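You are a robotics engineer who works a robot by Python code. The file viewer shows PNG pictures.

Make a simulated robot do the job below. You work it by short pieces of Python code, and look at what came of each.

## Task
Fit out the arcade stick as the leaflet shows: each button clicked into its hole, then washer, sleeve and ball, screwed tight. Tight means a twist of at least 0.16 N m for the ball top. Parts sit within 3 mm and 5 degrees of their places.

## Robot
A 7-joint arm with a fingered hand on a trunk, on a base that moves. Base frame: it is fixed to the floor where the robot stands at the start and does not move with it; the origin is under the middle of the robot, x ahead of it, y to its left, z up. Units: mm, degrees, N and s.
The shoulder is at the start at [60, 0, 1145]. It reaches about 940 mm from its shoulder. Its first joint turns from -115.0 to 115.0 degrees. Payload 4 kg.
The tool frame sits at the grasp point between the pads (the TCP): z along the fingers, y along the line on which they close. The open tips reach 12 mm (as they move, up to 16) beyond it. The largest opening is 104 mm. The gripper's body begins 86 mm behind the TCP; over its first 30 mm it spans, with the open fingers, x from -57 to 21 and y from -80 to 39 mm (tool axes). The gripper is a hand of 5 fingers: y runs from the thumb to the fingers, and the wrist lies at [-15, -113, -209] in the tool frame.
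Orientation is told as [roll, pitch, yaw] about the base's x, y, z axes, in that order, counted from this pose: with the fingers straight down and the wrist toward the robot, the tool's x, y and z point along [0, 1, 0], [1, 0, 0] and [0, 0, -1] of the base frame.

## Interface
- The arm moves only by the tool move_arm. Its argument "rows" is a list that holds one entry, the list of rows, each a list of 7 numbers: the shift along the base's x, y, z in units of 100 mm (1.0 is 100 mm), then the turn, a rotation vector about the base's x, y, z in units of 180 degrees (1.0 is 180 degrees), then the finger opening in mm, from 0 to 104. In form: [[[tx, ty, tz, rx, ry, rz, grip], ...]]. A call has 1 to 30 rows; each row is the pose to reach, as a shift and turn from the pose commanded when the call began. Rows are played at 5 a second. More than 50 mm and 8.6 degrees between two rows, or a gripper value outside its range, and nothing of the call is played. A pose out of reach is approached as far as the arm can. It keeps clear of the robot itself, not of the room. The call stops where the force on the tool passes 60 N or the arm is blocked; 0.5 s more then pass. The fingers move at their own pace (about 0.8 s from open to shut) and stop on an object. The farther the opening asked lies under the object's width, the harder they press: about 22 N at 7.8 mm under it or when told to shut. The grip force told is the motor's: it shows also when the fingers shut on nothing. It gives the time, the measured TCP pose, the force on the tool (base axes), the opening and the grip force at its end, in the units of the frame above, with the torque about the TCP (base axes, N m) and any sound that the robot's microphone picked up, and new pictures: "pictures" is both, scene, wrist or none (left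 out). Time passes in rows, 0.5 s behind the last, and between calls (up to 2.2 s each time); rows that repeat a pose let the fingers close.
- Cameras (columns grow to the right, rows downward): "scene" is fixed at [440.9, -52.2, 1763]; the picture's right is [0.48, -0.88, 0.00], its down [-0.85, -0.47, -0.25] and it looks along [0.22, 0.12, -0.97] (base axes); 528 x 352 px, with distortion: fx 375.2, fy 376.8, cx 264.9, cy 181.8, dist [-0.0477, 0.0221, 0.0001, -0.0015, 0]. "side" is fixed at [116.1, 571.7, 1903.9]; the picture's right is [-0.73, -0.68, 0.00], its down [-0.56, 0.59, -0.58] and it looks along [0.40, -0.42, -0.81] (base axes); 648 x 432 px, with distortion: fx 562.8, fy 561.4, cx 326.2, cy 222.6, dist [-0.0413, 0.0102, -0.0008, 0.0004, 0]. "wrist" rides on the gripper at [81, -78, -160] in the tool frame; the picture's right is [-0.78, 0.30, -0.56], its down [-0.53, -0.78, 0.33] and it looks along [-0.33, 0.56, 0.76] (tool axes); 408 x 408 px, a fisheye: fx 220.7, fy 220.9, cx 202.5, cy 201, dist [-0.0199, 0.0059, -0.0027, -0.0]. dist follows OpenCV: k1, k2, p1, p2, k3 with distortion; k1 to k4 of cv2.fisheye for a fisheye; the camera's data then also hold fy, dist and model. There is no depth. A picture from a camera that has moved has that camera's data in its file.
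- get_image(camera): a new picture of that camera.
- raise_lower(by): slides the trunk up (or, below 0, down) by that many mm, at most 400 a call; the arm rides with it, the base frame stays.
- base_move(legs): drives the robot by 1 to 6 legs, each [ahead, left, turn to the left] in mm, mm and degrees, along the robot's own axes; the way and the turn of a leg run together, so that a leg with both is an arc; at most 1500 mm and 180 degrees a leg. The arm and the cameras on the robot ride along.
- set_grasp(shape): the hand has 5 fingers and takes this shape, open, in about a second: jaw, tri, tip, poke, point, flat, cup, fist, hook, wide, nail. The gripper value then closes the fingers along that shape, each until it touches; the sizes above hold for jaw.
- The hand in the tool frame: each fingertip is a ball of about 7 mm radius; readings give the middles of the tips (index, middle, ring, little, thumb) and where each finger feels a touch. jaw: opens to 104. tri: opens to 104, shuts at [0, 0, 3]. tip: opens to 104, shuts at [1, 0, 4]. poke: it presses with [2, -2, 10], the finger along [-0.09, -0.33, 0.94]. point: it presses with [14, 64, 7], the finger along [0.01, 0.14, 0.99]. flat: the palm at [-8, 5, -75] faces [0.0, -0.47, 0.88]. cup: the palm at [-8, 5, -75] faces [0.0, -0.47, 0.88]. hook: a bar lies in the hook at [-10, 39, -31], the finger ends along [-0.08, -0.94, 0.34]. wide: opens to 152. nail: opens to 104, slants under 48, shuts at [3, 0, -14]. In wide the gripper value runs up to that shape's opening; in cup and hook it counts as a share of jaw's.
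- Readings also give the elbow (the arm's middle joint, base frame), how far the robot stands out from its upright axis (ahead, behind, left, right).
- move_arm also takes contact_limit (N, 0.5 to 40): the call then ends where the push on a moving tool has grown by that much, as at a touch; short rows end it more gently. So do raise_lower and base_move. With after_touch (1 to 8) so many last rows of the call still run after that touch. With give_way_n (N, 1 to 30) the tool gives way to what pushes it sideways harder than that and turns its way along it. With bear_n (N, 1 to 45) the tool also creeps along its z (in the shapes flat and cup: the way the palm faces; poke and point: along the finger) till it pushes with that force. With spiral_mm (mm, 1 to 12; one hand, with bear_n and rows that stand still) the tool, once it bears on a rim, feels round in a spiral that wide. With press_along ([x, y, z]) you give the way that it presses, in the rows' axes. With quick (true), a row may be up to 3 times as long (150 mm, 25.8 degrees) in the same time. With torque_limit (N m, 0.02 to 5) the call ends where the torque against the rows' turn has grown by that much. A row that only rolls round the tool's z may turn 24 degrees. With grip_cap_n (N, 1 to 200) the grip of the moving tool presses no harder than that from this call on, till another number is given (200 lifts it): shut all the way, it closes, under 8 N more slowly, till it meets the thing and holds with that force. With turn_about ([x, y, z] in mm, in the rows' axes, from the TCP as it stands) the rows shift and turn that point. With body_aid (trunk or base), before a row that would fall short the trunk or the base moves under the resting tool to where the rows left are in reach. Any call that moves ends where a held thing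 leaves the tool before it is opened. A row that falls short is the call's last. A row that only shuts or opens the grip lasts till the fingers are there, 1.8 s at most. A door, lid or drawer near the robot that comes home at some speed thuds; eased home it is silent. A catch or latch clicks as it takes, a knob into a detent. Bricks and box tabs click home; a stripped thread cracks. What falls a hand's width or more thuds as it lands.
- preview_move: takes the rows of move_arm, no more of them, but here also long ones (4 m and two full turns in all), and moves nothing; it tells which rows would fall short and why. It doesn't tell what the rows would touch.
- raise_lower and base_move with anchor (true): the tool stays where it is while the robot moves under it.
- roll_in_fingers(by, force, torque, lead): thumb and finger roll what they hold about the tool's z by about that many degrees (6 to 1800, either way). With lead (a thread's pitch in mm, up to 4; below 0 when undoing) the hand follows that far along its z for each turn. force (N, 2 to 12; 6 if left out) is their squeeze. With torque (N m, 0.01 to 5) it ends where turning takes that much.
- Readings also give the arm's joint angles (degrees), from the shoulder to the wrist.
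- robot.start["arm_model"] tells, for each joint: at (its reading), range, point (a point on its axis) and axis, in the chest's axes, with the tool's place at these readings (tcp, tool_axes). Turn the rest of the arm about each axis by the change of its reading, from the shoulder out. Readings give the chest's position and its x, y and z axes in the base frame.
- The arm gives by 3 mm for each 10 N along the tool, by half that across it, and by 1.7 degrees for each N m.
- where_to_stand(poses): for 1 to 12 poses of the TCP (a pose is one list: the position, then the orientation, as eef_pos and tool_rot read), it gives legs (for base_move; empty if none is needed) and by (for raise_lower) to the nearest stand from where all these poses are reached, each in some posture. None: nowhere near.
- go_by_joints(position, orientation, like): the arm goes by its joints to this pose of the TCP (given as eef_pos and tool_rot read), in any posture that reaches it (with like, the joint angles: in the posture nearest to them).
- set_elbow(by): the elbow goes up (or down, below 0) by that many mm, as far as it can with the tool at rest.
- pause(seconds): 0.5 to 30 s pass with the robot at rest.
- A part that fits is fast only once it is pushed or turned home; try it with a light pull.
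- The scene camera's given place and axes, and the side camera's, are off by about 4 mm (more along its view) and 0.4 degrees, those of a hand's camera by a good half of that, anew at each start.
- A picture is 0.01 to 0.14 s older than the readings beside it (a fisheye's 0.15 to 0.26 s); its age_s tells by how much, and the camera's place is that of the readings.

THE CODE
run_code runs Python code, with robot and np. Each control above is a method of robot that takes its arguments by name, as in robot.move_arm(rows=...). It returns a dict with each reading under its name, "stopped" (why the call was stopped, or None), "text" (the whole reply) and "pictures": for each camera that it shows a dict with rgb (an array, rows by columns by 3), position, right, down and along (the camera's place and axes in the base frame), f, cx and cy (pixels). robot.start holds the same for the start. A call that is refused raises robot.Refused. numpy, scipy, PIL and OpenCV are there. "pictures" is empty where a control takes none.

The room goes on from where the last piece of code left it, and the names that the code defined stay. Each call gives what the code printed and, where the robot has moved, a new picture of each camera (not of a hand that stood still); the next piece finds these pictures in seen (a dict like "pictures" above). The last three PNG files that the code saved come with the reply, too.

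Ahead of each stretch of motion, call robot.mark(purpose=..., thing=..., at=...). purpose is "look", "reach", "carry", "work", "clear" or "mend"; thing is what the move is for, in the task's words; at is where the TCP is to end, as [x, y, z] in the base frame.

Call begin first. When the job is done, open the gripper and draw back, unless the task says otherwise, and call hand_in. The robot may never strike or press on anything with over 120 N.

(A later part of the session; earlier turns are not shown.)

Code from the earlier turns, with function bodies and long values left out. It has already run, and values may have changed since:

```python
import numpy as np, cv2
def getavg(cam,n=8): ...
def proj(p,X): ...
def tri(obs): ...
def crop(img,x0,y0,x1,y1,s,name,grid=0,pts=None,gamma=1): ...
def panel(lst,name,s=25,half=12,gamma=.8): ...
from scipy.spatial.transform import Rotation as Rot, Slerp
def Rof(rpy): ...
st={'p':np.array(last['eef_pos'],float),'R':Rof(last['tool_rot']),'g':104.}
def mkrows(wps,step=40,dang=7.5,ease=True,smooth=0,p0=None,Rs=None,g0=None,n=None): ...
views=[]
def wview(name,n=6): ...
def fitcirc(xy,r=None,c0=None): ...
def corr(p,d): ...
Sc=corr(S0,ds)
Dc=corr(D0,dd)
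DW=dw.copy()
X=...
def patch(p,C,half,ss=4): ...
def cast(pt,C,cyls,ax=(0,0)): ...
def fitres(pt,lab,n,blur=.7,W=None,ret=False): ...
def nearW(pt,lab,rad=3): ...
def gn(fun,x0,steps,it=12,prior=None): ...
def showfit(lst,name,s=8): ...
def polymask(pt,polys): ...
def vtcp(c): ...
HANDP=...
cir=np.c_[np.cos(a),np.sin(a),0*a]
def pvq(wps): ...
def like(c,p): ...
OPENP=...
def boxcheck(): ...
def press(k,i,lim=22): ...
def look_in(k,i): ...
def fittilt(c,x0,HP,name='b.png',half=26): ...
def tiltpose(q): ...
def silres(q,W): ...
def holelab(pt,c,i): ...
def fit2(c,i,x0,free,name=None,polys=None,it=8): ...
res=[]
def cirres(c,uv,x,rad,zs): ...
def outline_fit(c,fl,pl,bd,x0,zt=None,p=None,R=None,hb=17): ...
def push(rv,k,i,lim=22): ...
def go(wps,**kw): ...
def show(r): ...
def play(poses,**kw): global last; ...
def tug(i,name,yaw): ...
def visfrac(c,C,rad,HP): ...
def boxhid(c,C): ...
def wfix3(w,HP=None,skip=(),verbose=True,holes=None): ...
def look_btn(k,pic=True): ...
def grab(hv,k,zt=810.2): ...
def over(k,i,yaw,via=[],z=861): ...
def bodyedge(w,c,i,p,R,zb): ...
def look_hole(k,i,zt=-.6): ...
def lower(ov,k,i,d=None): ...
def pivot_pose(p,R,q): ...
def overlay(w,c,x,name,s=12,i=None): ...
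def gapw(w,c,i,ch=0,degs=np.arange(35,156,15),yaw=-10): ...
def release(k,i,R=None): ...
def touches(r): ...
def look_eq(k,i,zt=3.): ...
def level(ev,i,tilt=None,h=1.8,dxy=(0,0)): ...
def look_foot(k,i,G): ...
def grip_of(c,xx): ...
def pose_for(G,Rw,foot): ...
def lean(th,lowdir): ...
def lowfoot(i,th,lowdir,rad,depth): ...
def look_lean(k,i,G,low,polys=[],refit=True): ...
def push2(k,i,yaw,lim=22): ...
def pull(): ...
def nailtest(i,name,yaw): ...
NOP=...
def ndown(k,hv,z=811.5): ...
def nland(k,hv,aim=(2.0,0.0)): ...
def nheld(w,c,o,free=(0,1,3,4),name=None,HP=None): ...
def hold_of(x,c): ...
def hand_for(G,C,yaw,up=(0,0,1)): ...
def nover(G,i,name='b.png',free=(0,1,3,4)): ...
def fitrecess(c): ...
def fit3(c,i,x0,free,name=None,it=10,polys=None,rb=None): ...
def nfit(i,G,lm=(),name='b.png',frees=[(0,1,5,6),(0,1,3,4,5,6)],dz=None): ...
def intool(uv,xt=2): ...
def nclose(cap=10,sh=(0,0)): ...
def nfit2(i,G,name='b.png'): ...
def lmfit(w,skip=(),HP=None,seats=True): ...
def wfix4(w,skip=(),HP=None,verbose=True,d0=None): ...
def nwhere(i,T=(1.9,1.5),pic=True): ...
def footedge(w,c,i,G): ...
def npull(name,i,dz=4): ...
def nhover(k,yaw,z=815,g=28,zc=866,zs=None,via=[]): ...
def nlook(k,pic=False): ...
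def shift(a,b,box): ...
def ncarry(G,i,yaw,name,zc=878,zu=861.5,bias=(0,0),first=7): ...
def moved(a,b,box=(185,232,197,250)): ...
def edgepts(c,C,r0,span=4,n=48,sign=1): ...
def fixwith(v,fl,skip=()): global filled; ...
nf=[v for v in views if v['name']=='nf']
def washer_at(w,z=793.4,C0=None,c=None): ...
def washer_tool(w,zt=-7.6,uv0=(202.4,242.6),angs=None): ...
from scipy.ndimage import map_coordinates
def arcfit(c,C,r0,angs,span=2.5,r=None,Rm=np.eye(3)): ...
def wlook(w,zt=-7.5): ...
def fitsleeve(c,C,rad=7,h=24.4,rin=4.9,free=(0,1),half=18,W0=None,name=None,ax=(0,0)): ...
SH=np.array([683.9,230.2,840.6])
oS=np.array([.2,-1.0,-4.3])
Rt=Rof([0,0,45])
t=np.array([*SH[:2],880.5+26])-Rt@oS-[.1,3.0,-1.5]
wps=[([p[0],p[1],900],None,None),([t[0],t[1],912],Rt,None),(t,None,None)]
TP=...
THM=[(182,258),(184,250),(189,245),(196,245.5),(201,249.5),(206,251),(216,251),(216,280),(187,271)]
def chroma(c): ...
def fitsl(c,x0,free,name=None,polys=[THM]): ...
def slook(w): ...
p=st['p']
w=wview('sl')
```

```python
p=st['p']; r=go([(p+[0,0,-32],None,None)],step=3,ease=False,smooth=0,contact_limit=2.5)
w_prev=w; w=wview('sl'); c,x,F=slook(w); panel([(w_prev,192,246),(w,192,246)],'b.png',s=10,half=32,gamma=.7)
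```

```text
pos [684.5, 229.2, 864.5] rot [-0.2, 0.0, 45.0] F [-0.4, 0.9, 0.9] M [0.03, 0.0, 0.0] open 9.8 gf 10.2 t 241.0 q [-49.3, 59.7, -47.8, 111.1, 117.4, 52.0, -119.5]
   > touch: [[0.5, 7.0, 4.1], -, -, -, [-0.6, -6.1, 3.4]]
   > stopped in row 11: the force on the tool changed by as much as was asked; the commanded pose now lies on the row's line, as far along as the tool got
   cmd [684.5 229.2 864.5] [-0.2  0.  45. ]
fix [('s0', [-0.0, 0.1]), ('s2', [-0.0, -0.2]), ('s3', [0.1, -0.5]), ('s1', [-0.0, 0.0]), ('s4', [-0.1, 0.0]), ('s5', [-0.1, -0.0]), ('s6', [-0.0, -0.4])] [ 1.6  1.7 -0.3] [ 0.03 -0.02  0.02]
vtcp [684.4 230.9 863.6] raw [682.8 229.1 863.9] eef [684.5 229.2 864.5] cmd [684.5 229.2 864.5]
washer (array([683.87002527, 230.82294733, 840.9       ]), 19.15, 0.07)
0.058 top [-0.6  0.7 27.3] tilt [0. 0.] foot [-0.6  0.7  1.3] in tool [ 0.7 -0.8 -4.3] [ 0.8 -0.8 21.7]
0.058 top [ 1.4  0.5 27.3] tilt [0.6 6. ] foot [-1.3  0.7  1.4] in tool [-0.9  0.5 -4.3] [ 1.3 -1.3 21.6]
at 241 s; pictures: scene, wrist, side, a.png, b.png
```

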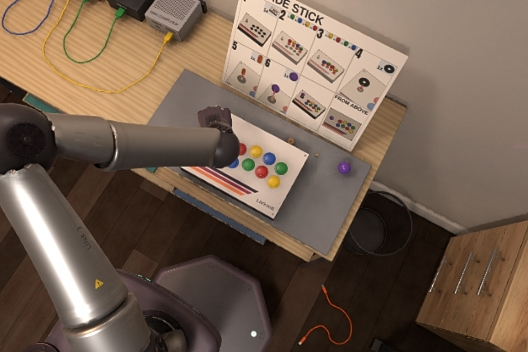

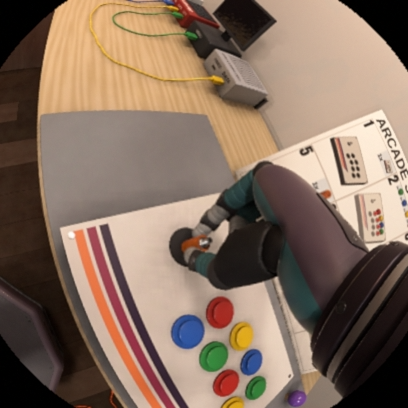

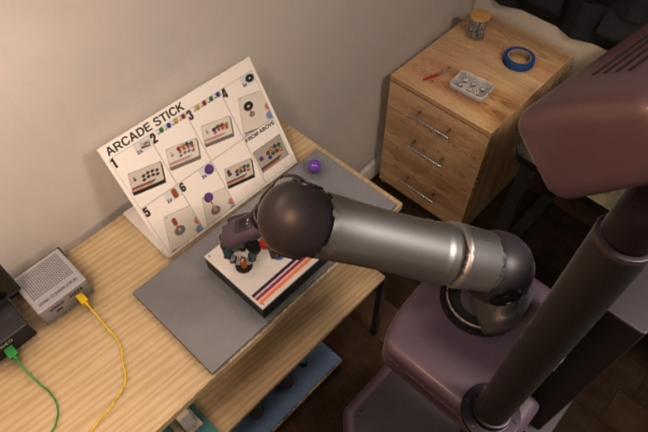

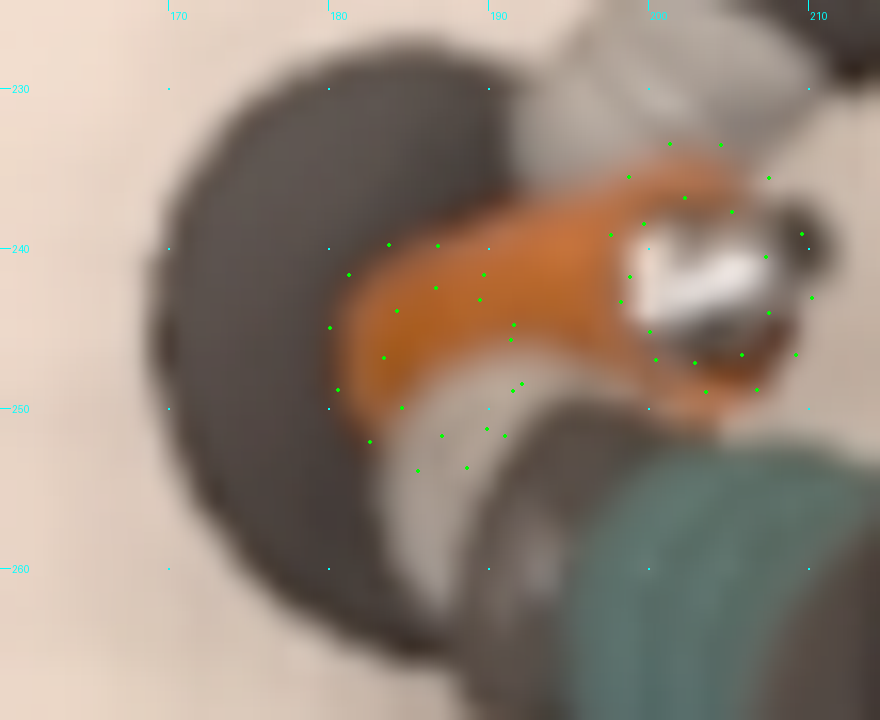

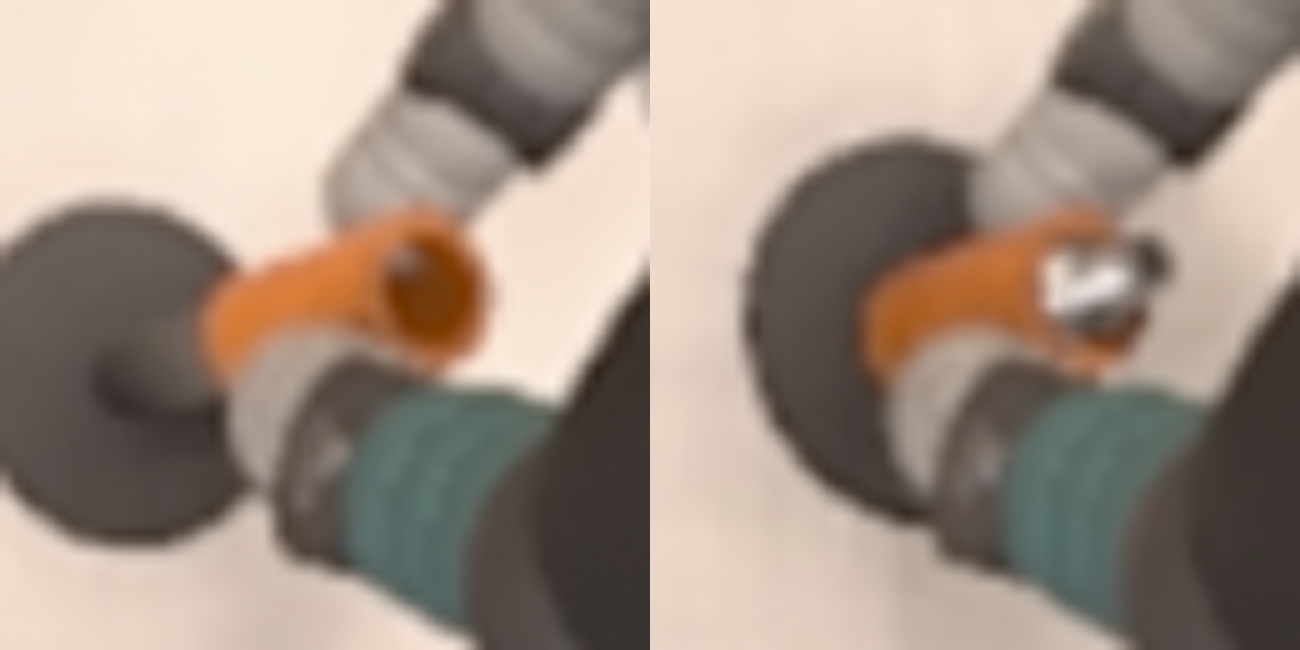

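```python
def castball(pt,C,r):
    o=pt['o']-C; b=pt['d']@o; return ((b*b-(o@o-r*r))>0).astype(int)
def purple(c):
    I=(c['rgbf']/255)**2.2; g=(I[...,2]-I[...,1])
    return g
def fitball(c,C,r=17.5,free=(0,1),half=30,polys=None,name=None):
    x=np.r_[C,r].astype(float); free=list(free); pt=patch(c,x[:3],half)
    for rep in range(2):
        lab=castball(pt,x[:3],x[3]); W=nearW(pt,lab,3)*nearW(pt,1-lab,3)
        if polys: W=W*polymask(pt,polys)
        def f(y):
            z=x.copy(); z[free]=y; return fitres(pt,castball(pt,z[:3],z[3]),2,W=W)
        y,e=gn(f,x[free],np.array([.3,.3,.3,.2])[free],8); x[free]=y
    if name: showfit([(pt,fitres(pt,castball(pt,x[:3],x[3]),2,W=W,ret=True)[1]*W[...,None])],name,7)
    return x,round(e,3)
cl=[v for v in views if v['name']=='closed']; BL=np.array([789,-101,815.])
cams=[wfix3(cl[0],NOP,verbose=False) if False else corr(cl[0],DW),fixwith(cl[1],[0,1,2,3,4]),fixwith(nf[-1],range(7),(7,)),fixwith(nf[-3],range(6),(6,)),like(Sc,getavg('scene')),like(Dc,getavg('side'))]
obs=[]
for k,cv in enumerate(cams):
    x,e=fitball(cv,BL,half=30 if k<4 else 12); x,e=fitball(cv,x[:3],free=(0,1,3),half=30 if k<4 else 12); print(k,x.round(1),e); obs.append((cv,*proj(cv,x[:3])))
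print(tri(obs[1:])); print(tri(obs[:4]))
panel([(cv,*proj(cv,BL)) for cv in cams[:4]],'p.png',s=5,half=32,gamma=.7)
cv=corr(cl[2],DW); panel([(cv,*proj(cv,[793,59,800])),(corr(cl[1],DW),*proj(corr(cl[1],DW),[793,59,800])),(corr(cl[0],DW),*proj(corr(cl[0],DW),[793,59,800]))],'a.png',s=12,half=17,gamma=.7)
```

```text
0 [ 789.4 -102.8  815.    16.8] 0.017
1 [ 789.9 -101.9  815.    17. ] 0.018
2 [ 774.1 -104.   815.    18.5] 0.024
3 [ 788.1 -101.1  815.    17.4] 0.015
4 [ 788.  -101.9  815.    17.4] 0.015
5 [785.4 -98.6 815.   17.9] 0.016
(array([ 789.47328535, -104.44362115,  809.25178975]), [3.190108821482264, 8.723037662912388, 3.5487506910152855, 2.3050614085140833, 1.9925155702277753])
(array([ 789.30042143, -104.65189012,  810.60983643]), [3.11217439489386, 3.0112332038603116, 8.928643922217828, 2.9524836494751314])
at 241 s; pictures: p.png, a.png
```

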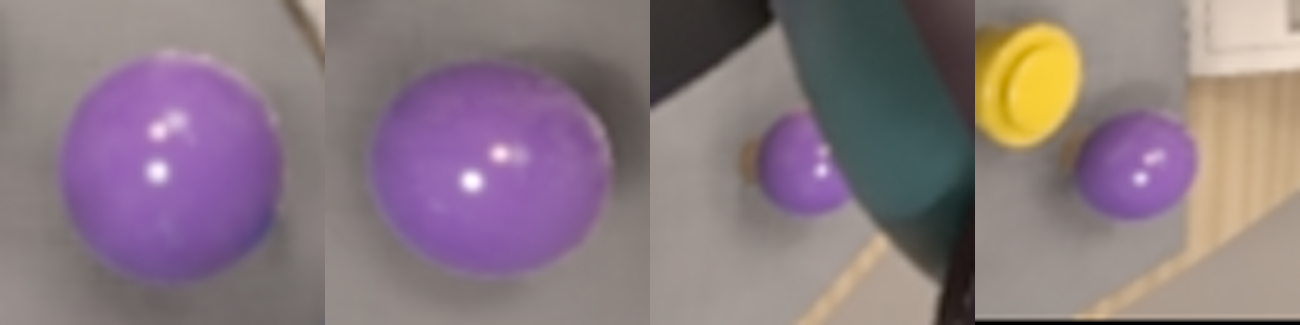

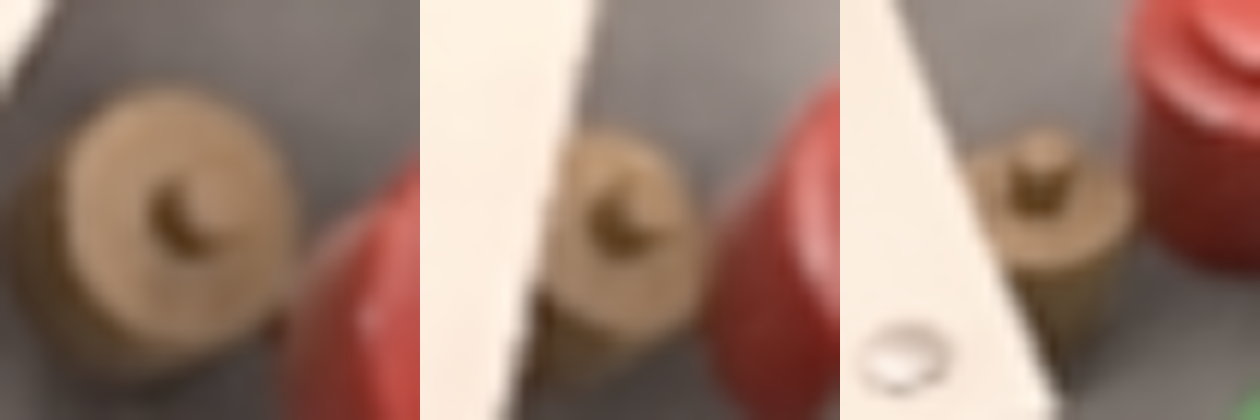

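```python
ob2=[obs[k] for k in (0,1,3,4,5)]; print(tri(ob2)); print(tri([obs[1],obs[3]]),tri([obs[0],obs[1]]))
BL=tri([obs[k] for k in (1,3,4)])[0]; print(BL)
for k in (0,1,3):
    x,e=fitball(cams[k],BL,free=(0,1,3)); print(x.round(1))
for zz in (815,817,819):
    print(zz,[fitball(cams[k],[789,-101,zz],free=(0,1,3))[0].round(1).tolist() for k in (0,1,3)])
cv=fixwith(cl[2],range(6)); 
S2=np.array([793,59,802.]); crop(cl[2]['rgb'],150,215,185,252,20,'a.png',10,gamma=.7,pts=np.vstack([proj(cv,S2+9*cir[::3]),proj(cv,S2-[0,0,10]+9*cir[::3]),proj(cv,S2+[0,0,5]+2.5*cir[::4])]))
cv=cams[3]; u,v_=proj(cv,BL); crop(cv['rgb'],int(u)-24,int(v_)-18,int(u)+18,int(v_)+18,18,'b.png',10,gamma=.7,pts=np.vstack([proj(cv,[*BL[:2],792]+9*cir[::3]),proj(cv,[*BL[:2],802]+9*cir[::3])]))
```

```text
(array([ 789.81785214, -102.19157291,  812.26959358]), [0.9650583442267445, 1.3831207128063365, 1.0116939906621927, 0.7563584218775123, 2.5746971212089638])
(array([ 791.12275028, -102.87674026,  812.4521057 ]), [0.1508072287385843, 0.15080722873858476]) (array([ 790.66702631, -102.52870137,  813.06363707]), [0.20243417833235605, 0.20243417833250668])
[ 789.17442184 -101.91891353  814.30383536]
[ 789.8 -102.7  814.3   16.9]
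[ 789.9 -102.   814.3   17. ]
[ 789.  -101.7  814.3   17.5]
815 [[789.5, -102.7, 815.0, 16.8], [789.7, -101.8, 815.0, 17.0], [788.1, -101.1, 815.0, 17.4]]
817 [[788.5, -102.8, 817.0, 16.6], [788.9, -101.3, 817.0, 16.8], [786.0, -99.7, 817.0, 17.2]]
819 [[787.4, -103.2, 819.0, 16.3], [788.0, -100.8, 819.0, 16.6], [783.7, -98.2, 819.0, 17.0]]
at 241 s; pictures: a.png, b.png
```

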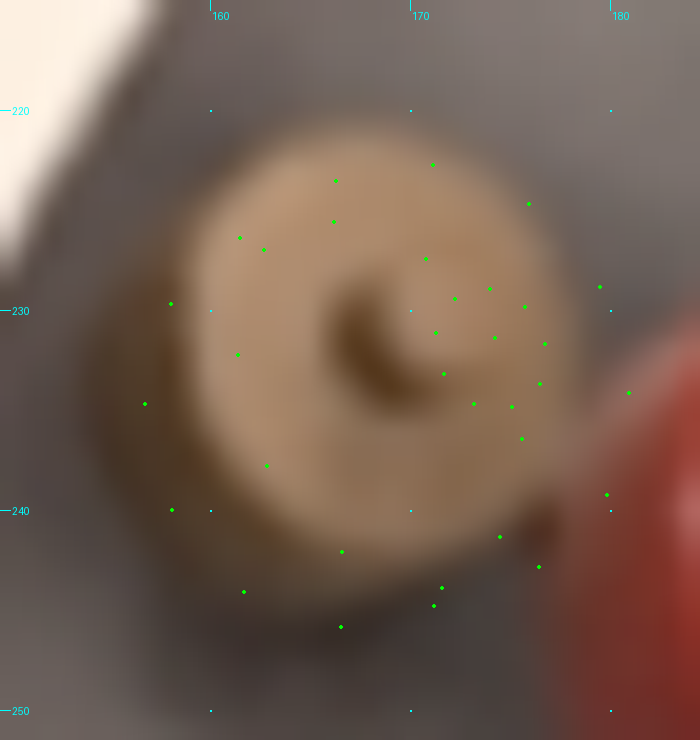

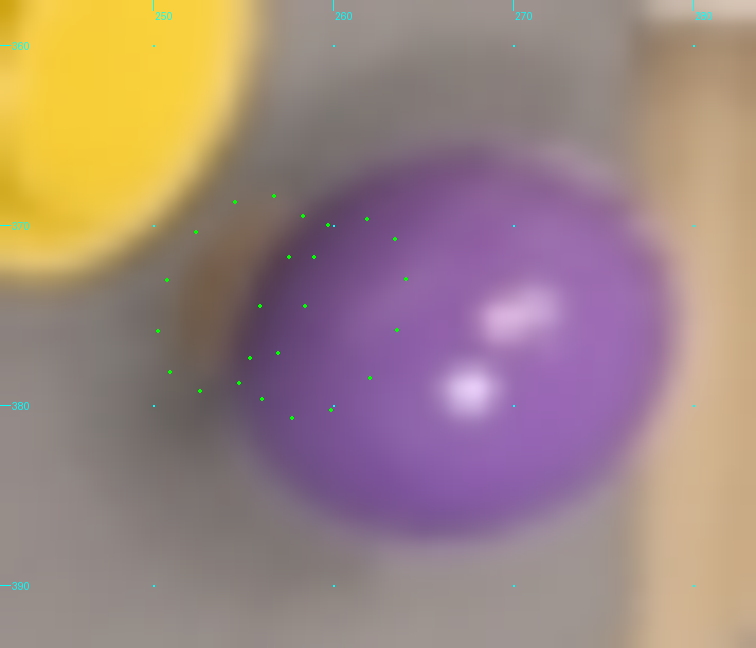

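```python
BL=np.array([790.0,-102.4,813.5])
robot.mark(purpose='reach',thing='ball',at=[790,-104,817])
p=st['p']; R=Rof([0,0,45]); t=BL-[.3,1.5,0]
wps=[([p[0],p[1],905],None,36),([p[0]+30,p[1]-90,900],R,52),([t[0],t[1],880],R,52),([t[0],t[1],843],None,52)]
if pvq(wps): r=go(wps,smooth=.6,pre=[30]); print(r['fingertips'])
w=wview('ball'); crop(w['rgb'],140,190,260,310,7,'w.png',10,gamma=.7)
```

```text
preview: every row is in reach
pos [790.3, -108.0, 843.4] rot [-0.1, 0.0, 45.1] F [-0.1, -0.5, -0.6] M [-0.01, 0.01, -0.02] open 50.6 gf 0.1 t 244.9 q [-0.4, 76.4, -52.0, 74.0, 100.0, 74.6, -121.3]
   cmd [ 789.7 -103.9  843. ] [ 0.  0. 45.]
[[-0.3, 33.0, 3.8], [-8.1, -3.4, -47.5], [-25.0, -7.2, -55.9], [-36.1, -8.9, -62.8], [-0.7, -33.7, 3.7]]
at 245 s; pictures: scene, wrist, side, w.png
```

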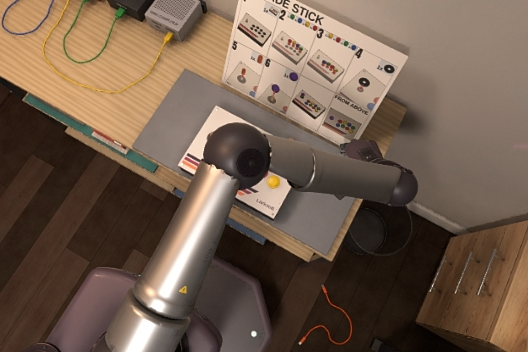

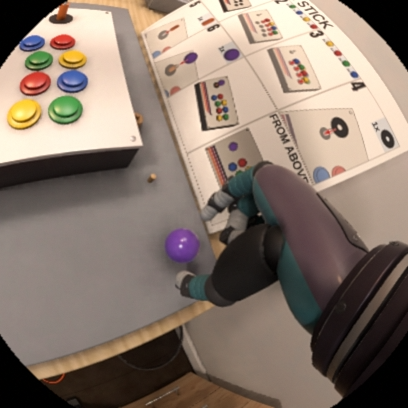

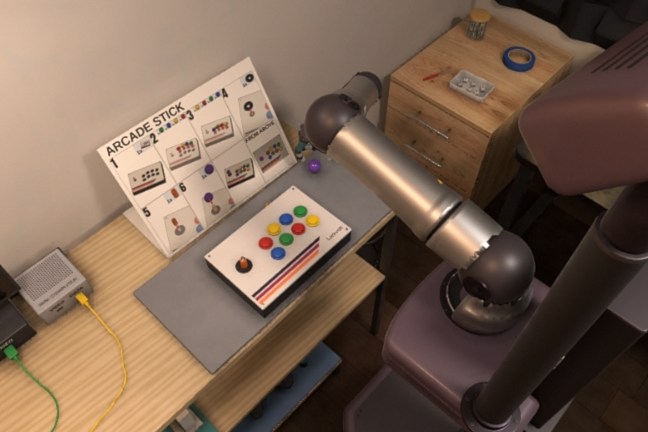

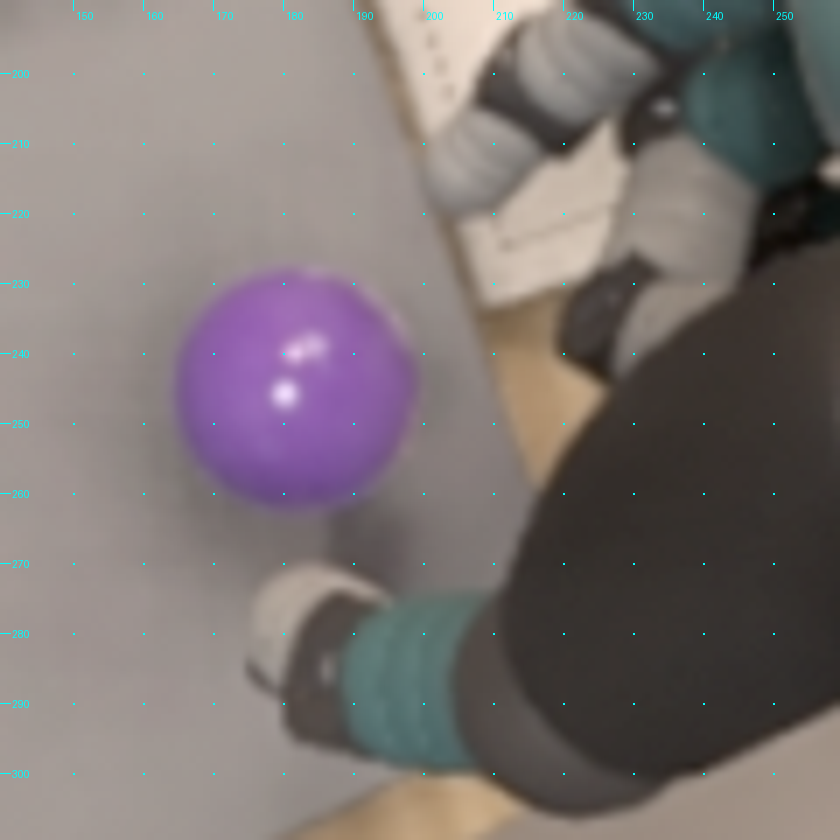

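```python
def balledge(c,C,r=17.5,angs=np.arange(0,360,8),span=3.,ret=False):
    """silhouette points along the strongest colour change"""
    I=(c['rgbf']/255)**2.2; C=np.array(C,float)
    for it in range(3):
        d=C-c['position']; D=np.linalg.norm(d); d/=D; e1=c['right']-d*(c['right']@d); e1/=np.linalg.norm(e1); e2=np.cross(d,e1); out=[]
        for a in np.radians(angs):
            rs=np.linspace(r-span,r+span,61); uv=proj(c,C+np.outer(rs,np.cos(a)*e1+np.sin(a)*e2))
            pr=np.stack([map_coordinates(I[...,k],[uv[:,1],uv[:,0]],order=3) for k in range(3)],1)
            g=(pr[:,2]-pr[:,1])/(pr.sum(1)+.02); lo,hi=g[:8].mean(),g[-6:].mean()
            f=np.clip((g-lo)/(hi-lo),0,1); rr=rs[-1]-np.trapezoid(f,rs); out.append(rr*np.array([np.cos(a),np.sin(a)]))
        cc,rr,e=fitcirc(np.array(out),c0=[0,0]); C=C+cc[0]*e1+cc[1]*e2
    return C,rr,e
c=wfix4(w,HP=OPENP); p,R=vtcp(c); print('vtcp',p.round(1),'raw',vtcp(corr(w,DW))[0].round(1),'eef',w['tcp'])
ob=[]
for cv in (c,cams[0],cams[1],cams[3]):
    C,rr,e=balledge(cv,BL); print(C.round(1),round(rr,2),round(e,2),'cam',(cv['position']-BL).round(0)); ob.append((cv,*proj(cv,C)))
for idx in ([0,2],[0,2,3],[0,1,2,3]): print(idx,tri([ob[k] for k in idx]))
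x,e=fitball(c,BL,free=(0,1,3)); print(x.round(1),e)
```

```text
fix [('s0', [-0.1, -0.2]), ('s2', [-0.0, 0.2]), ('s3', [0.4, 0.3]), ('s1', [-0.2, -0.1]), ('s5', [-0.6, 0.2]), ('s6', [0.0, 0.0]), ('s7', [0.4, -0.1])] [-0.1 -0.5 -0. ] [-0.01  0.    0.01]
vtcp [ 789.6 -107.   843.9] raw [ 789.7 -106.5  843.9] eef [ 790.3 -108.   843.4]
[ 789.1 -104.2  813. ] 16.99 0.08 cam [-111.   -2.  186.]
[ 790.2 -102.3  813.6] 17.09 0.07 cam [-76. -16. 148.]
[ 790.3 -102.1  813.6] 17.19 0.07 cam [-75.  47. 148.]
[ 790.4 -102.4  813.9] 17.06 0.1 cam [-227.  147.  198.]
[0, 2] (array([ 793.50578917, -104.27450957,  806.34446211]), [0.44319324899675183, 0.44319324899670404])
[0, 2, 3] (array([ 790.74188931, -103.2682233 ,  812.3379932 ]), [1.423629626493359, 0.7436413759463725, 0.9889088364309498])
[0, 1, 2, 3] (array([ 790.2561833 , -102.85089487,  813.1074275 ]), [1.7021119716361384, 0.577131710413265, 0.6204437322498567, 0.7408153991540877])
[ 788.5 -104.   813.5   16.7] 0.009
at 245 s; pictures: none, as the robot has not moved
```

```python
B0=np.array([790.8,-103,811.]); good=[]; seenp=[]
for k,v in enumerate(views):
    cv=corr(v,DW)
    if (B0-cv['position'])@cv['along']<20: continue
    if visfrac(cv,B0,21,HANDP)<1 or visfrac(cv,B0,21,NOP)<1: continue
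    if any(np.linalg.norm(cv['position']-q)<4 for q in seenp): continue
    try: C,rr,e=balledge(cv,B0,span=4)
    except Exception as ex: continue
    if e<.25 and abs(rr-17.3)<1.2:
        seenp.append(cv['position']); good.append((k,cv,C,rr)); print(k,v['name'],np.round(v['rpy']),'cam',(cv['position']-B0).round(0),C.round(1),round(rr,2),round(e,2))
X,res=tri([(cv,*proj(cv,C)) for k,cv,C,rr in good]); print(X,np.round(res,1))
sel=sorted(good,key=lambda g:(g[1]['position'][2]-811)/np.linalg.norm(g[1]['position']-B0))[:4]
panel([(cv,*proj(cv,C)) for k,cv,C,rr in sel],'p.png',s=8,half=20,gamma=.7)
```

```text
Traceback (most recent call last):
  File "code164", line 10, in <module>
    seenp.append(cv['position']); good.append((k,cv,C,rr)); print(k,v['name'],np.round(v['rpy']),'cam',(cv['position']-B0).round(0),C.round(1),round(rr,2),round(e,2))
                                                                                       ~^^^^^^^
KeyError: 'rpy'
at 245 s; pictures: none, as the robot has not moved
```

```python
good=[]; seenp=[]
for k,v in enumerate(views):
    cv=corr(v,DW)
    if 'rgbf' not in cv or (B0-cv['position'])@cv['along']<20: continue
    if visfrac(cv,B0,21,HANDP)<1 or visfrac(cv,B0,21,NOP)<1: continue
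    if any(np.linalg.norm(cv['position']-q)<4 for q in seenp): continue
    try: C,rr,e=balledge(cv,B0,span=4)
    except Exception as ex: continue
    if e<.25 and abs(rr-17.3)<1.2:
        seenp.append(cv['position']); good.append((k,cv,C,rr)); print(k,v.get('name'),'cam',(cv['position']-B0).round(0),C.round(1),round(rr,2),round(e,2))
X,res=tri([(cv,*proj(cv,C)) for k,cv,C,rr in good]); print(X,np.round(res,1))
sel=sorted(good,key=lambda g:(g[1]['position'][2]-811)/np.linalg.norm(g[1]['position']-B0))[:4]
panel([(cv,*proj(cv,C)) for k,cv,C,rr in sel],'p.png',s=8,half=20,gamma=.7)
```

```text
0 w1 cam [-261.   39.  457.] [ 791.6 -101.4  811.3] 17.27 0.03
1 w2 cam [-261.  125.  305.] [ 792.3 -102.2  812. ] 17.19 0.08
17 green2 cam [-54. 112. 180.] [ 791.8 -102.6  811.1] 17.05 0.2
18 green2g cam [-52. 116. 151.] [ 791.7 -102.3  810.8] 17.15 0.14
68 blue1 cam [-75. -12. 168.] [ 790.  -101.9  810.7] 17.02 0.08
70 blue1 cam [-79. -17. 157.] [ 791.3 -103.3  811.2] 17.34 0.09
71 blue1 cam [-77. -17. 151.] [ 790.6 -103.7  810.8] 17.38 0.09
78 green1 cam [-75.  48. 161.] [ 791.9 -104.8  812.1] 17.15 0.06
79 green1 cam [-75.  45. 157.] [ 791.5 -106.   812.2] 17.15 0.08
80 green1 cam [-76.  43. 151.] [ 791.4 -105.5  812. ] 17.19 0.07
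95 nf cam [-228.  146.  203.] [ 790.4 -104.8  811.8] 16.98 0.16
98 in cam [-226.  144.  196.] [ 790.7 -105.3  812.6] 16.87 0.11
99 in cam [-226.  144.  184.] [ 791.  -105.9  813.6] 16.95 0.12
122 sl cam [-216.  335.  246.] [ 790.5 -105.8  814.7] 17.09 0.13
123 sl cam [-216.  335.  239.] [ 790.6 -105.1  813.8] 17.06 0.1
[ 789.83015683 -103.27137977  814.19865374] [2.1 2.1 2.5 3.1 1.7 0.4 1.1 1.2 2.1 1.5 1.5 1.2 1.8 1.9 0.8]
at 245 s; pictures: p.png
```

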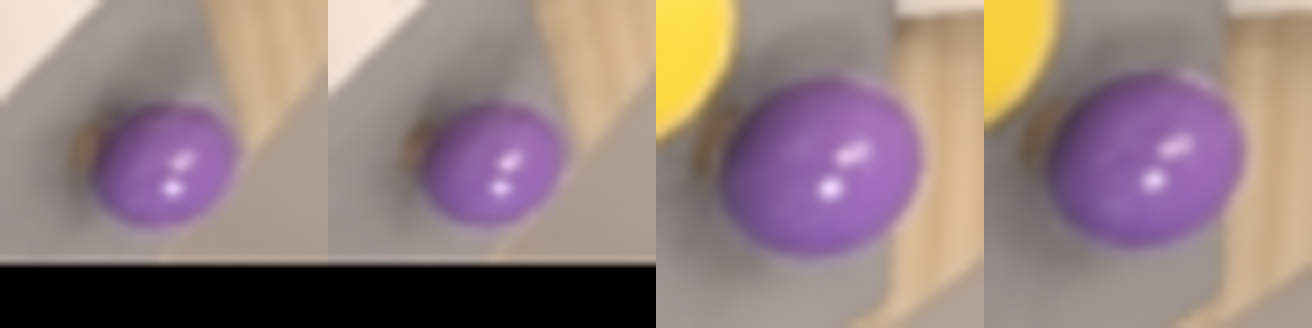

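```python
BL=np.array([790.2,-103,812.5])
p=st['p']; r=go([(p+[0,1.6,-14],None,46),(p+[0,1.6,-26.5],None,46)],step=10,smooth=.3); print(np.array(r['fingertips'])[[0,4]])
def blook(w,zc=None,zt=None,angs=None):
    c=wfix4(w,HP=OPENP); p,R=vtcp(c)
    C0=p+R@np.array([.5,0,3.5]); C,rr,e=balledge(c,C0,r=17.2,angs=np.r_[np.arange(140,262,6),np.arange(-30,20,6)] if angs is None else angs)
    d=C-c['position']; C=c['position']+d*((zc if zc else p[2]-zt)-c['position'][2])/d[2]
    print('vtcp',p.round(1),'raw',vtcp(corr(w,DW))[0].round(1),'eef',w['tcp'],'cmd',st['p'].round(1),'ball',C.round(1),round(rr,2),round(e,2),'in tool',(R.T@(C-p)).round(1),'uv',proj(c,C).round(2))
    crop(w['rgb'],160,205,240,285,9,'w.png',10,gamma=.7,pts=[proj(c,C)])
    return c,p,R,C
w=wview('ball'); c,p,R,C=blook(w,zc=812.5)
```

```text
pos [788.6, -104.8, 818.1] rot [-0.1, -0.1, 45.1] F [0.4, 0.4, -0.6] M [-0.01, 0.02, 0.03] open 46.6 gf 0.0 t 246.0 q [0.0, 79.6, -50.9, 72.8, 102.3, 73.2, -122.6]
   cmd [ 789.7 -102.3  816.5] [ 0.  0. 45.]
[[ -0.5  29.5   4.1]
 [ -0.1 -30.7   3. ]]
fix [('s2', [-0.0, 0.3]), ('s3', [0.6, 0.2]), ('s1', [-0.1, 0.1]), ('s6', [0.0, 0.1]), ('s7', [0.1, -0.2])] [-0.5 -1.6 -0.2] [-0.02  0.   -0.01]
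vtcp [ 789.1 -106.6  817.2] raw [ 789.6 -104.9  817.4] eef [ 788.6 -104.8  818.1] cmd [ 789.7 -102.3  816.5] ball [ 789.8 -105.2  812.5] 16.72 0.05 in tool [0.5 1.5 4.7] uv [197.47 241.43]
at 246 s; pictures: scene, wrist, side, w.png
```

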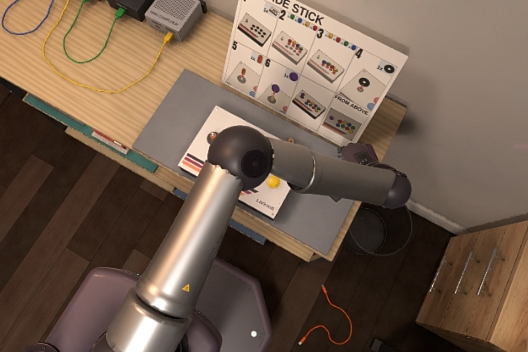

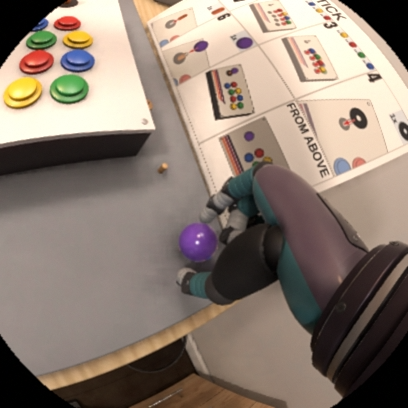

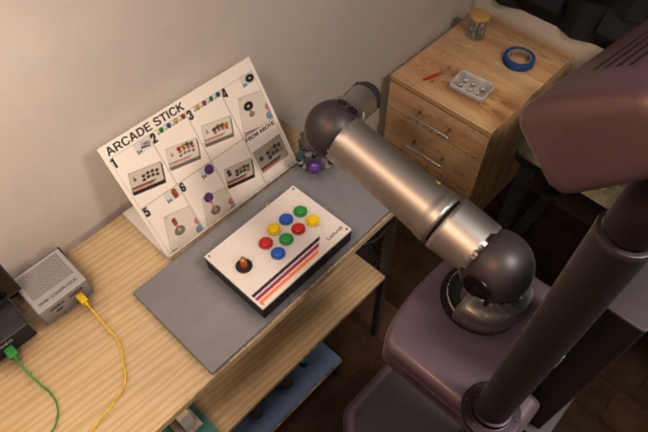

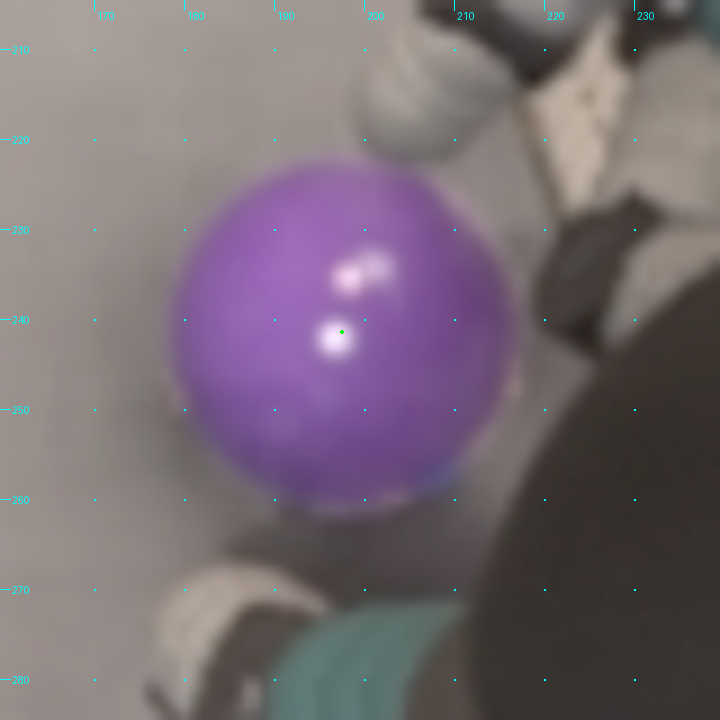

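```python
R=st['R']; r=go([(st['p']+R@np.array([0,1.9,1.0]),None,41)],n=2,ease=False); print(np.array(r['fingertips'])[[0,4]])
w=wview('ball'); c,p,R,C=blook(w,zc=812.5)
```

```text
pos [791.0, -103.8, 815.9] rot [-0.2, -0.1, 45.1] F [-0.3, -0.5, -0.4] M [0.01, 0.01, -0.03] open 40.7 gf 0.0 t 246.7 q [0.0, 79.7, -50.8, 72.5, 102.4, 73.0, -122.5]
   cmd [ 791.  -101.   815.5] [ 0.  0. 45.]
[[  0.6  26.4   3.8]
 [  0.4 -27.    2.8]]
fix [('s2', [0.0, -0.1]), ('s3', [-0.0, -0.0]), ('s1', [-0.0, -0.0]), ('s6', [-0.0, -0.4])] [0.4 0.9 0.1] [0.01 0.   0.01]
vtcp [ 790.3 -101.8  816.3] raw [ 789.9 -102.7  816.3] eef [ 791.  -103.8  815.9] cmd [ 791.  -101.   815.5] ball [ 790.8 -101.5  812.5] 16.8 0.05 in tool [-0.1  0.6  3.8] uv [198.26 242.43]
at 247 s; pictures: scene, wrist, side, w.png
```

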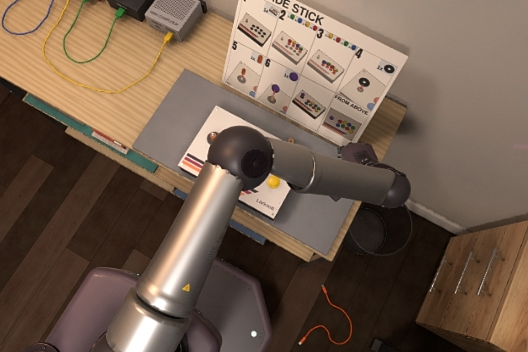

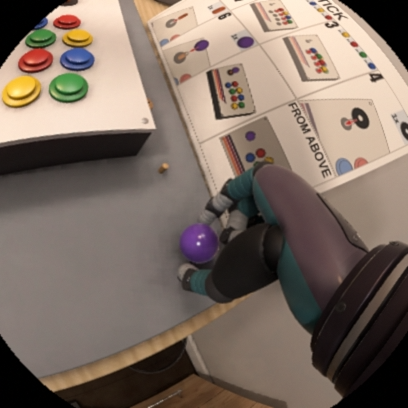

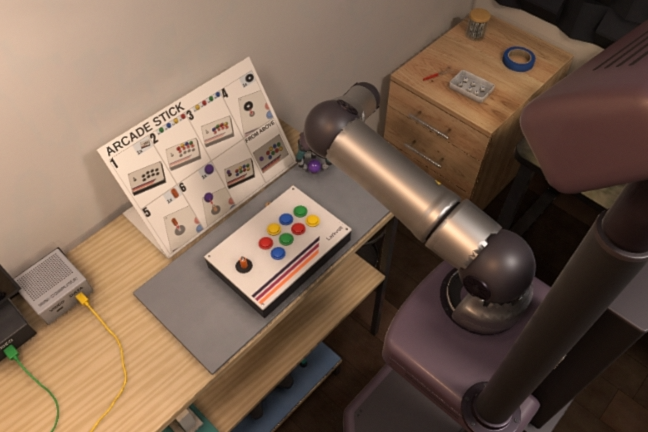

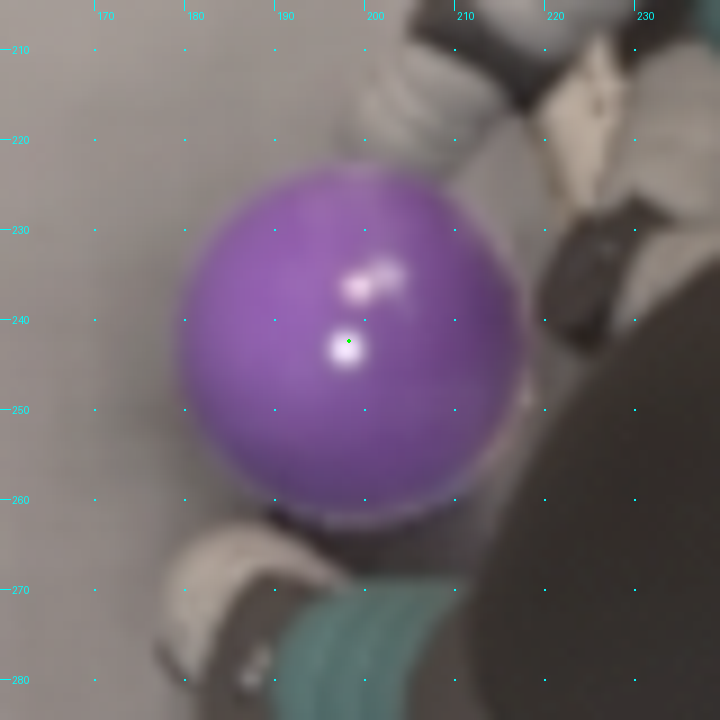

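```python
R=st['R']; q=st['p']+R@np.array([-.2,.9,0])
r=play([(q,R,41),(q,R,41),(q,R,20)],grip_cap_n=12); show(r); print(np.array(r['fingertips'])[[0,4]])
w_prev=w; w=wview('ball'); c,p,R,C=blook(w,zc=812.5,angs=np.r_[np.arange(165,250,6),np.arange(-30,40,6)]); vgrip=(w,c,p,C); panel([(w_prev,198,243),(w,198,243)],'p.png',s=9,half=35,gamma=.7)
```

```text
pos [790.8, -103.9, 815.0] rot [-0.2, -0.1, 45.1] F [0.0, -0.2, 0.2] M [0.03, 0.01, -0.04] open 27.3 gf 12.1 t 248.4 q [-0.1, 79.8, -50.7, 72.5, 102.4, 72.9, -122.5]
   > mean force: [0.28, 0.17, -0.19]
   > touch: [[0.0, 17.6, 4.2], -, -, -, [0.0, -17.1, 2.0]]
[[ -0.3  21.1   3.6]
 [  0.2 -22.5   3.2]]
fix [('s2', [0.2, -0.4]), ('s3', [0.2, -0.3]), ('s1', [0.2, -0.3])] [-1.1  1.5  0.1] [ 0.01 -0.01  0.  ]
vtcp [ 791.3 -101.1  815.1] raw [ 792.4 -102.7  815. ] eef [ 790.8 -103.9  815. ] cmd [ 791.8 -100.5  815.5] ball [ 790.7 -102.1  812.5] 16.95 0.05 in tool [-0.3 -1.1  2.6] uv [198.58 243.95]
at 248 s; pictures: scene, wrist, side, w.png, p.png
```

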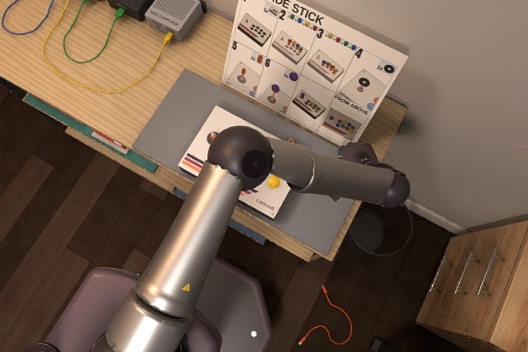

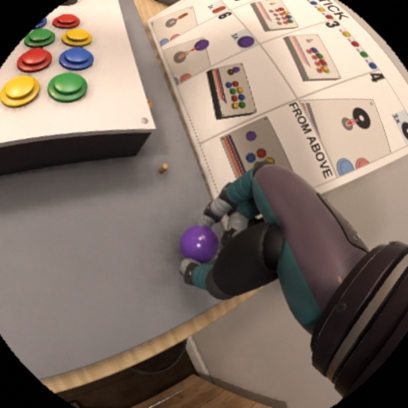

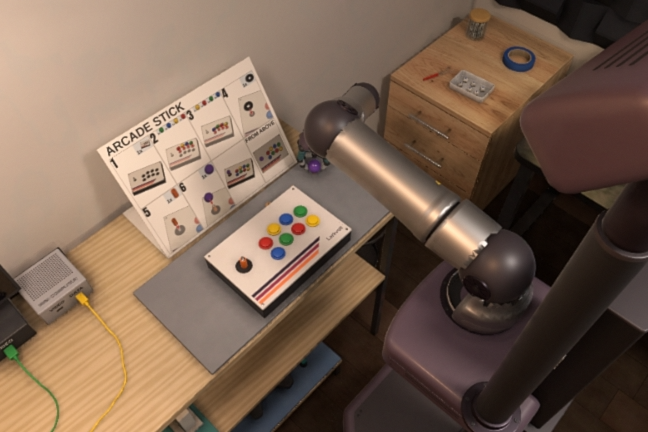

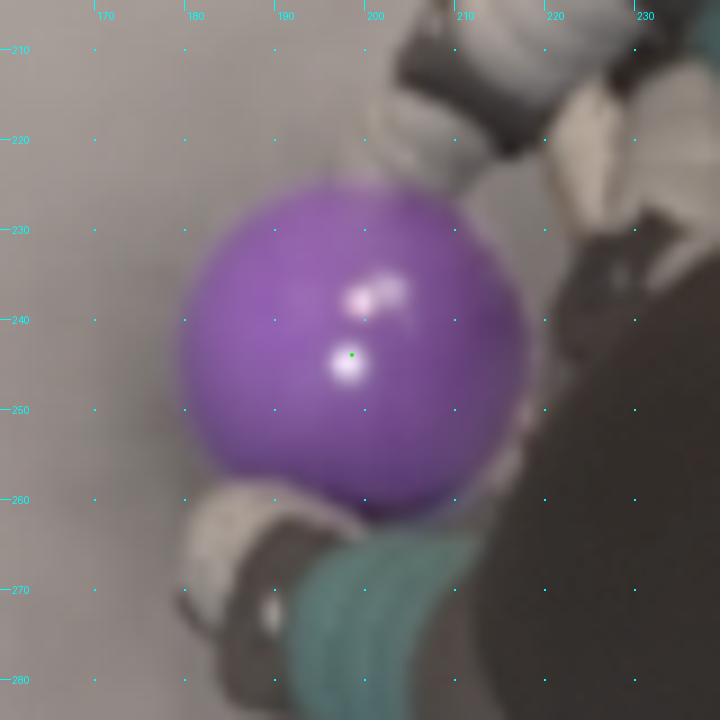

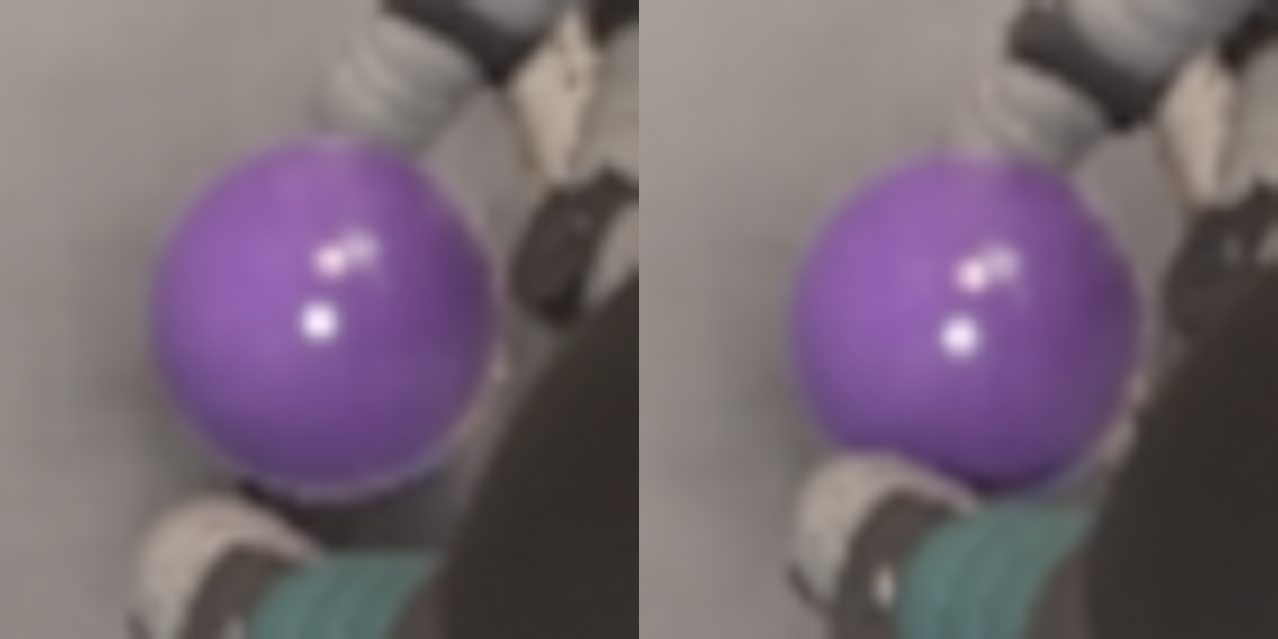

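```python
robot.mark(purpose='carry',thing='ball',at=[684,228,895])
oB=np.array([-.2,-1.0,2.9])
p=st['p']; Rt=Rof([0,0,45]); t=np.array([*SH[:2],898.5])-Rt@oB-[.5,3.2,-2]
wps=[([p[0],p[1],885],None,None),([(p[0]+t[0])/2,(p[1]+t[1])/2,912],Rt,None),([t[0],t[1],915],Rt,None),(t,None,None)]
if pvq(wps):
    rows,P,R,g=mkrows(wps,step=36,smooth=.5,p0=p+[0,0,14])
    ps=[(p+[0,0,5],st['R'],20),(p+[0,0,14],st['R'],20)]+[(p+[0,0,14]+100*np.array(x[:3]),Rot.from_rotvec(np.pi*np.array(x[3:6])).as_matrix()@st['R'],20) for x in rows]
    r=play(ps); show(r); print(st['p'],np.array(r['fingertips'])[[0,4]])
w=wview('ball'); c,p,R,C=blook(w,zt=2.9,angs=np.r_[np.arange(190,250,6),np.arange(-30,40,6)]); print('ball - shaft',(C-SH).round(1))
print('washer',arcfit(c,SH+[0,0,.3],19.05,np.arange(90,240,6),r=19.15))
crop(w['rgb'],145,210,235,285,10,'w.png',10,gamma=.7,pts=np.vstack([[proj(c,C)],proj(c,SH+[0,0,1.5]+7*cir[::4]),proj(c,SH+[0,0,27.5]+7*cir[::4])]))
u,v_=proj(c,[790.7,-102,796]); crop(w['rgb'],int(u)-14,int(v_)-12,int(u)+14,min(int(v_)+12,408),20,'a.png',10,gamma=.7,pts=np.vstack([proj(c,[790.7,-102,792]+9*cir[::4]),[proj(c,[790.7,-102,z]) for z in (796,802)]]))
```

```text
preview: every row is in reach
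pos [683.0, 227.2, 904.4] rot [0.2, -0.2, 44.8] F [0.0, 0.8, -0.7] M [0.02, 0.0, 0.01] open 27.2 gf 11.8 t 251.9 q [-51.5, 54.2, -51.6, 112.6, 110.8, 52.0, -114.5]
   > touch: [[-0.4, 16.9, 3.5], -, -, -, [0.2, -16.3, 2.5]]
[683.96568542 227.84852814 903.4       ] [[ -0.3  21.1   3.6]
 [  0.2 -22.5   3.2]]
fix [('s2', [0.0, -0.2]), ('s3', [0.3, -0.4]), ('s1', [-0.1, 0.2]), ('s4', [0.0, 0.1]), ('s5', [-0.1, -0.0]), ('s6', [-0.0, -0.2])] [ 0.3  0.9 -0.2] [ 0.02 -0.01  0.01]
vtcp [682.8 228.8 903.9] raw [682.5 227.9 904.1] eef [683.  227.2 904.4] cmd [684.  227.8 903.4] ball [682.8 227.9 901. ] 16.45 0.08 in tool [-0.7 -0.7  2.9] uv [198.92 243.79]
ball - shaft [-1.1 -2.3 60.4]
washer (array([683.90148372, 230.69332137, 840.9       ]), 19.15, 0.06)
at 252 s; pictures: scene, wrist, side, w.png, a.png
```

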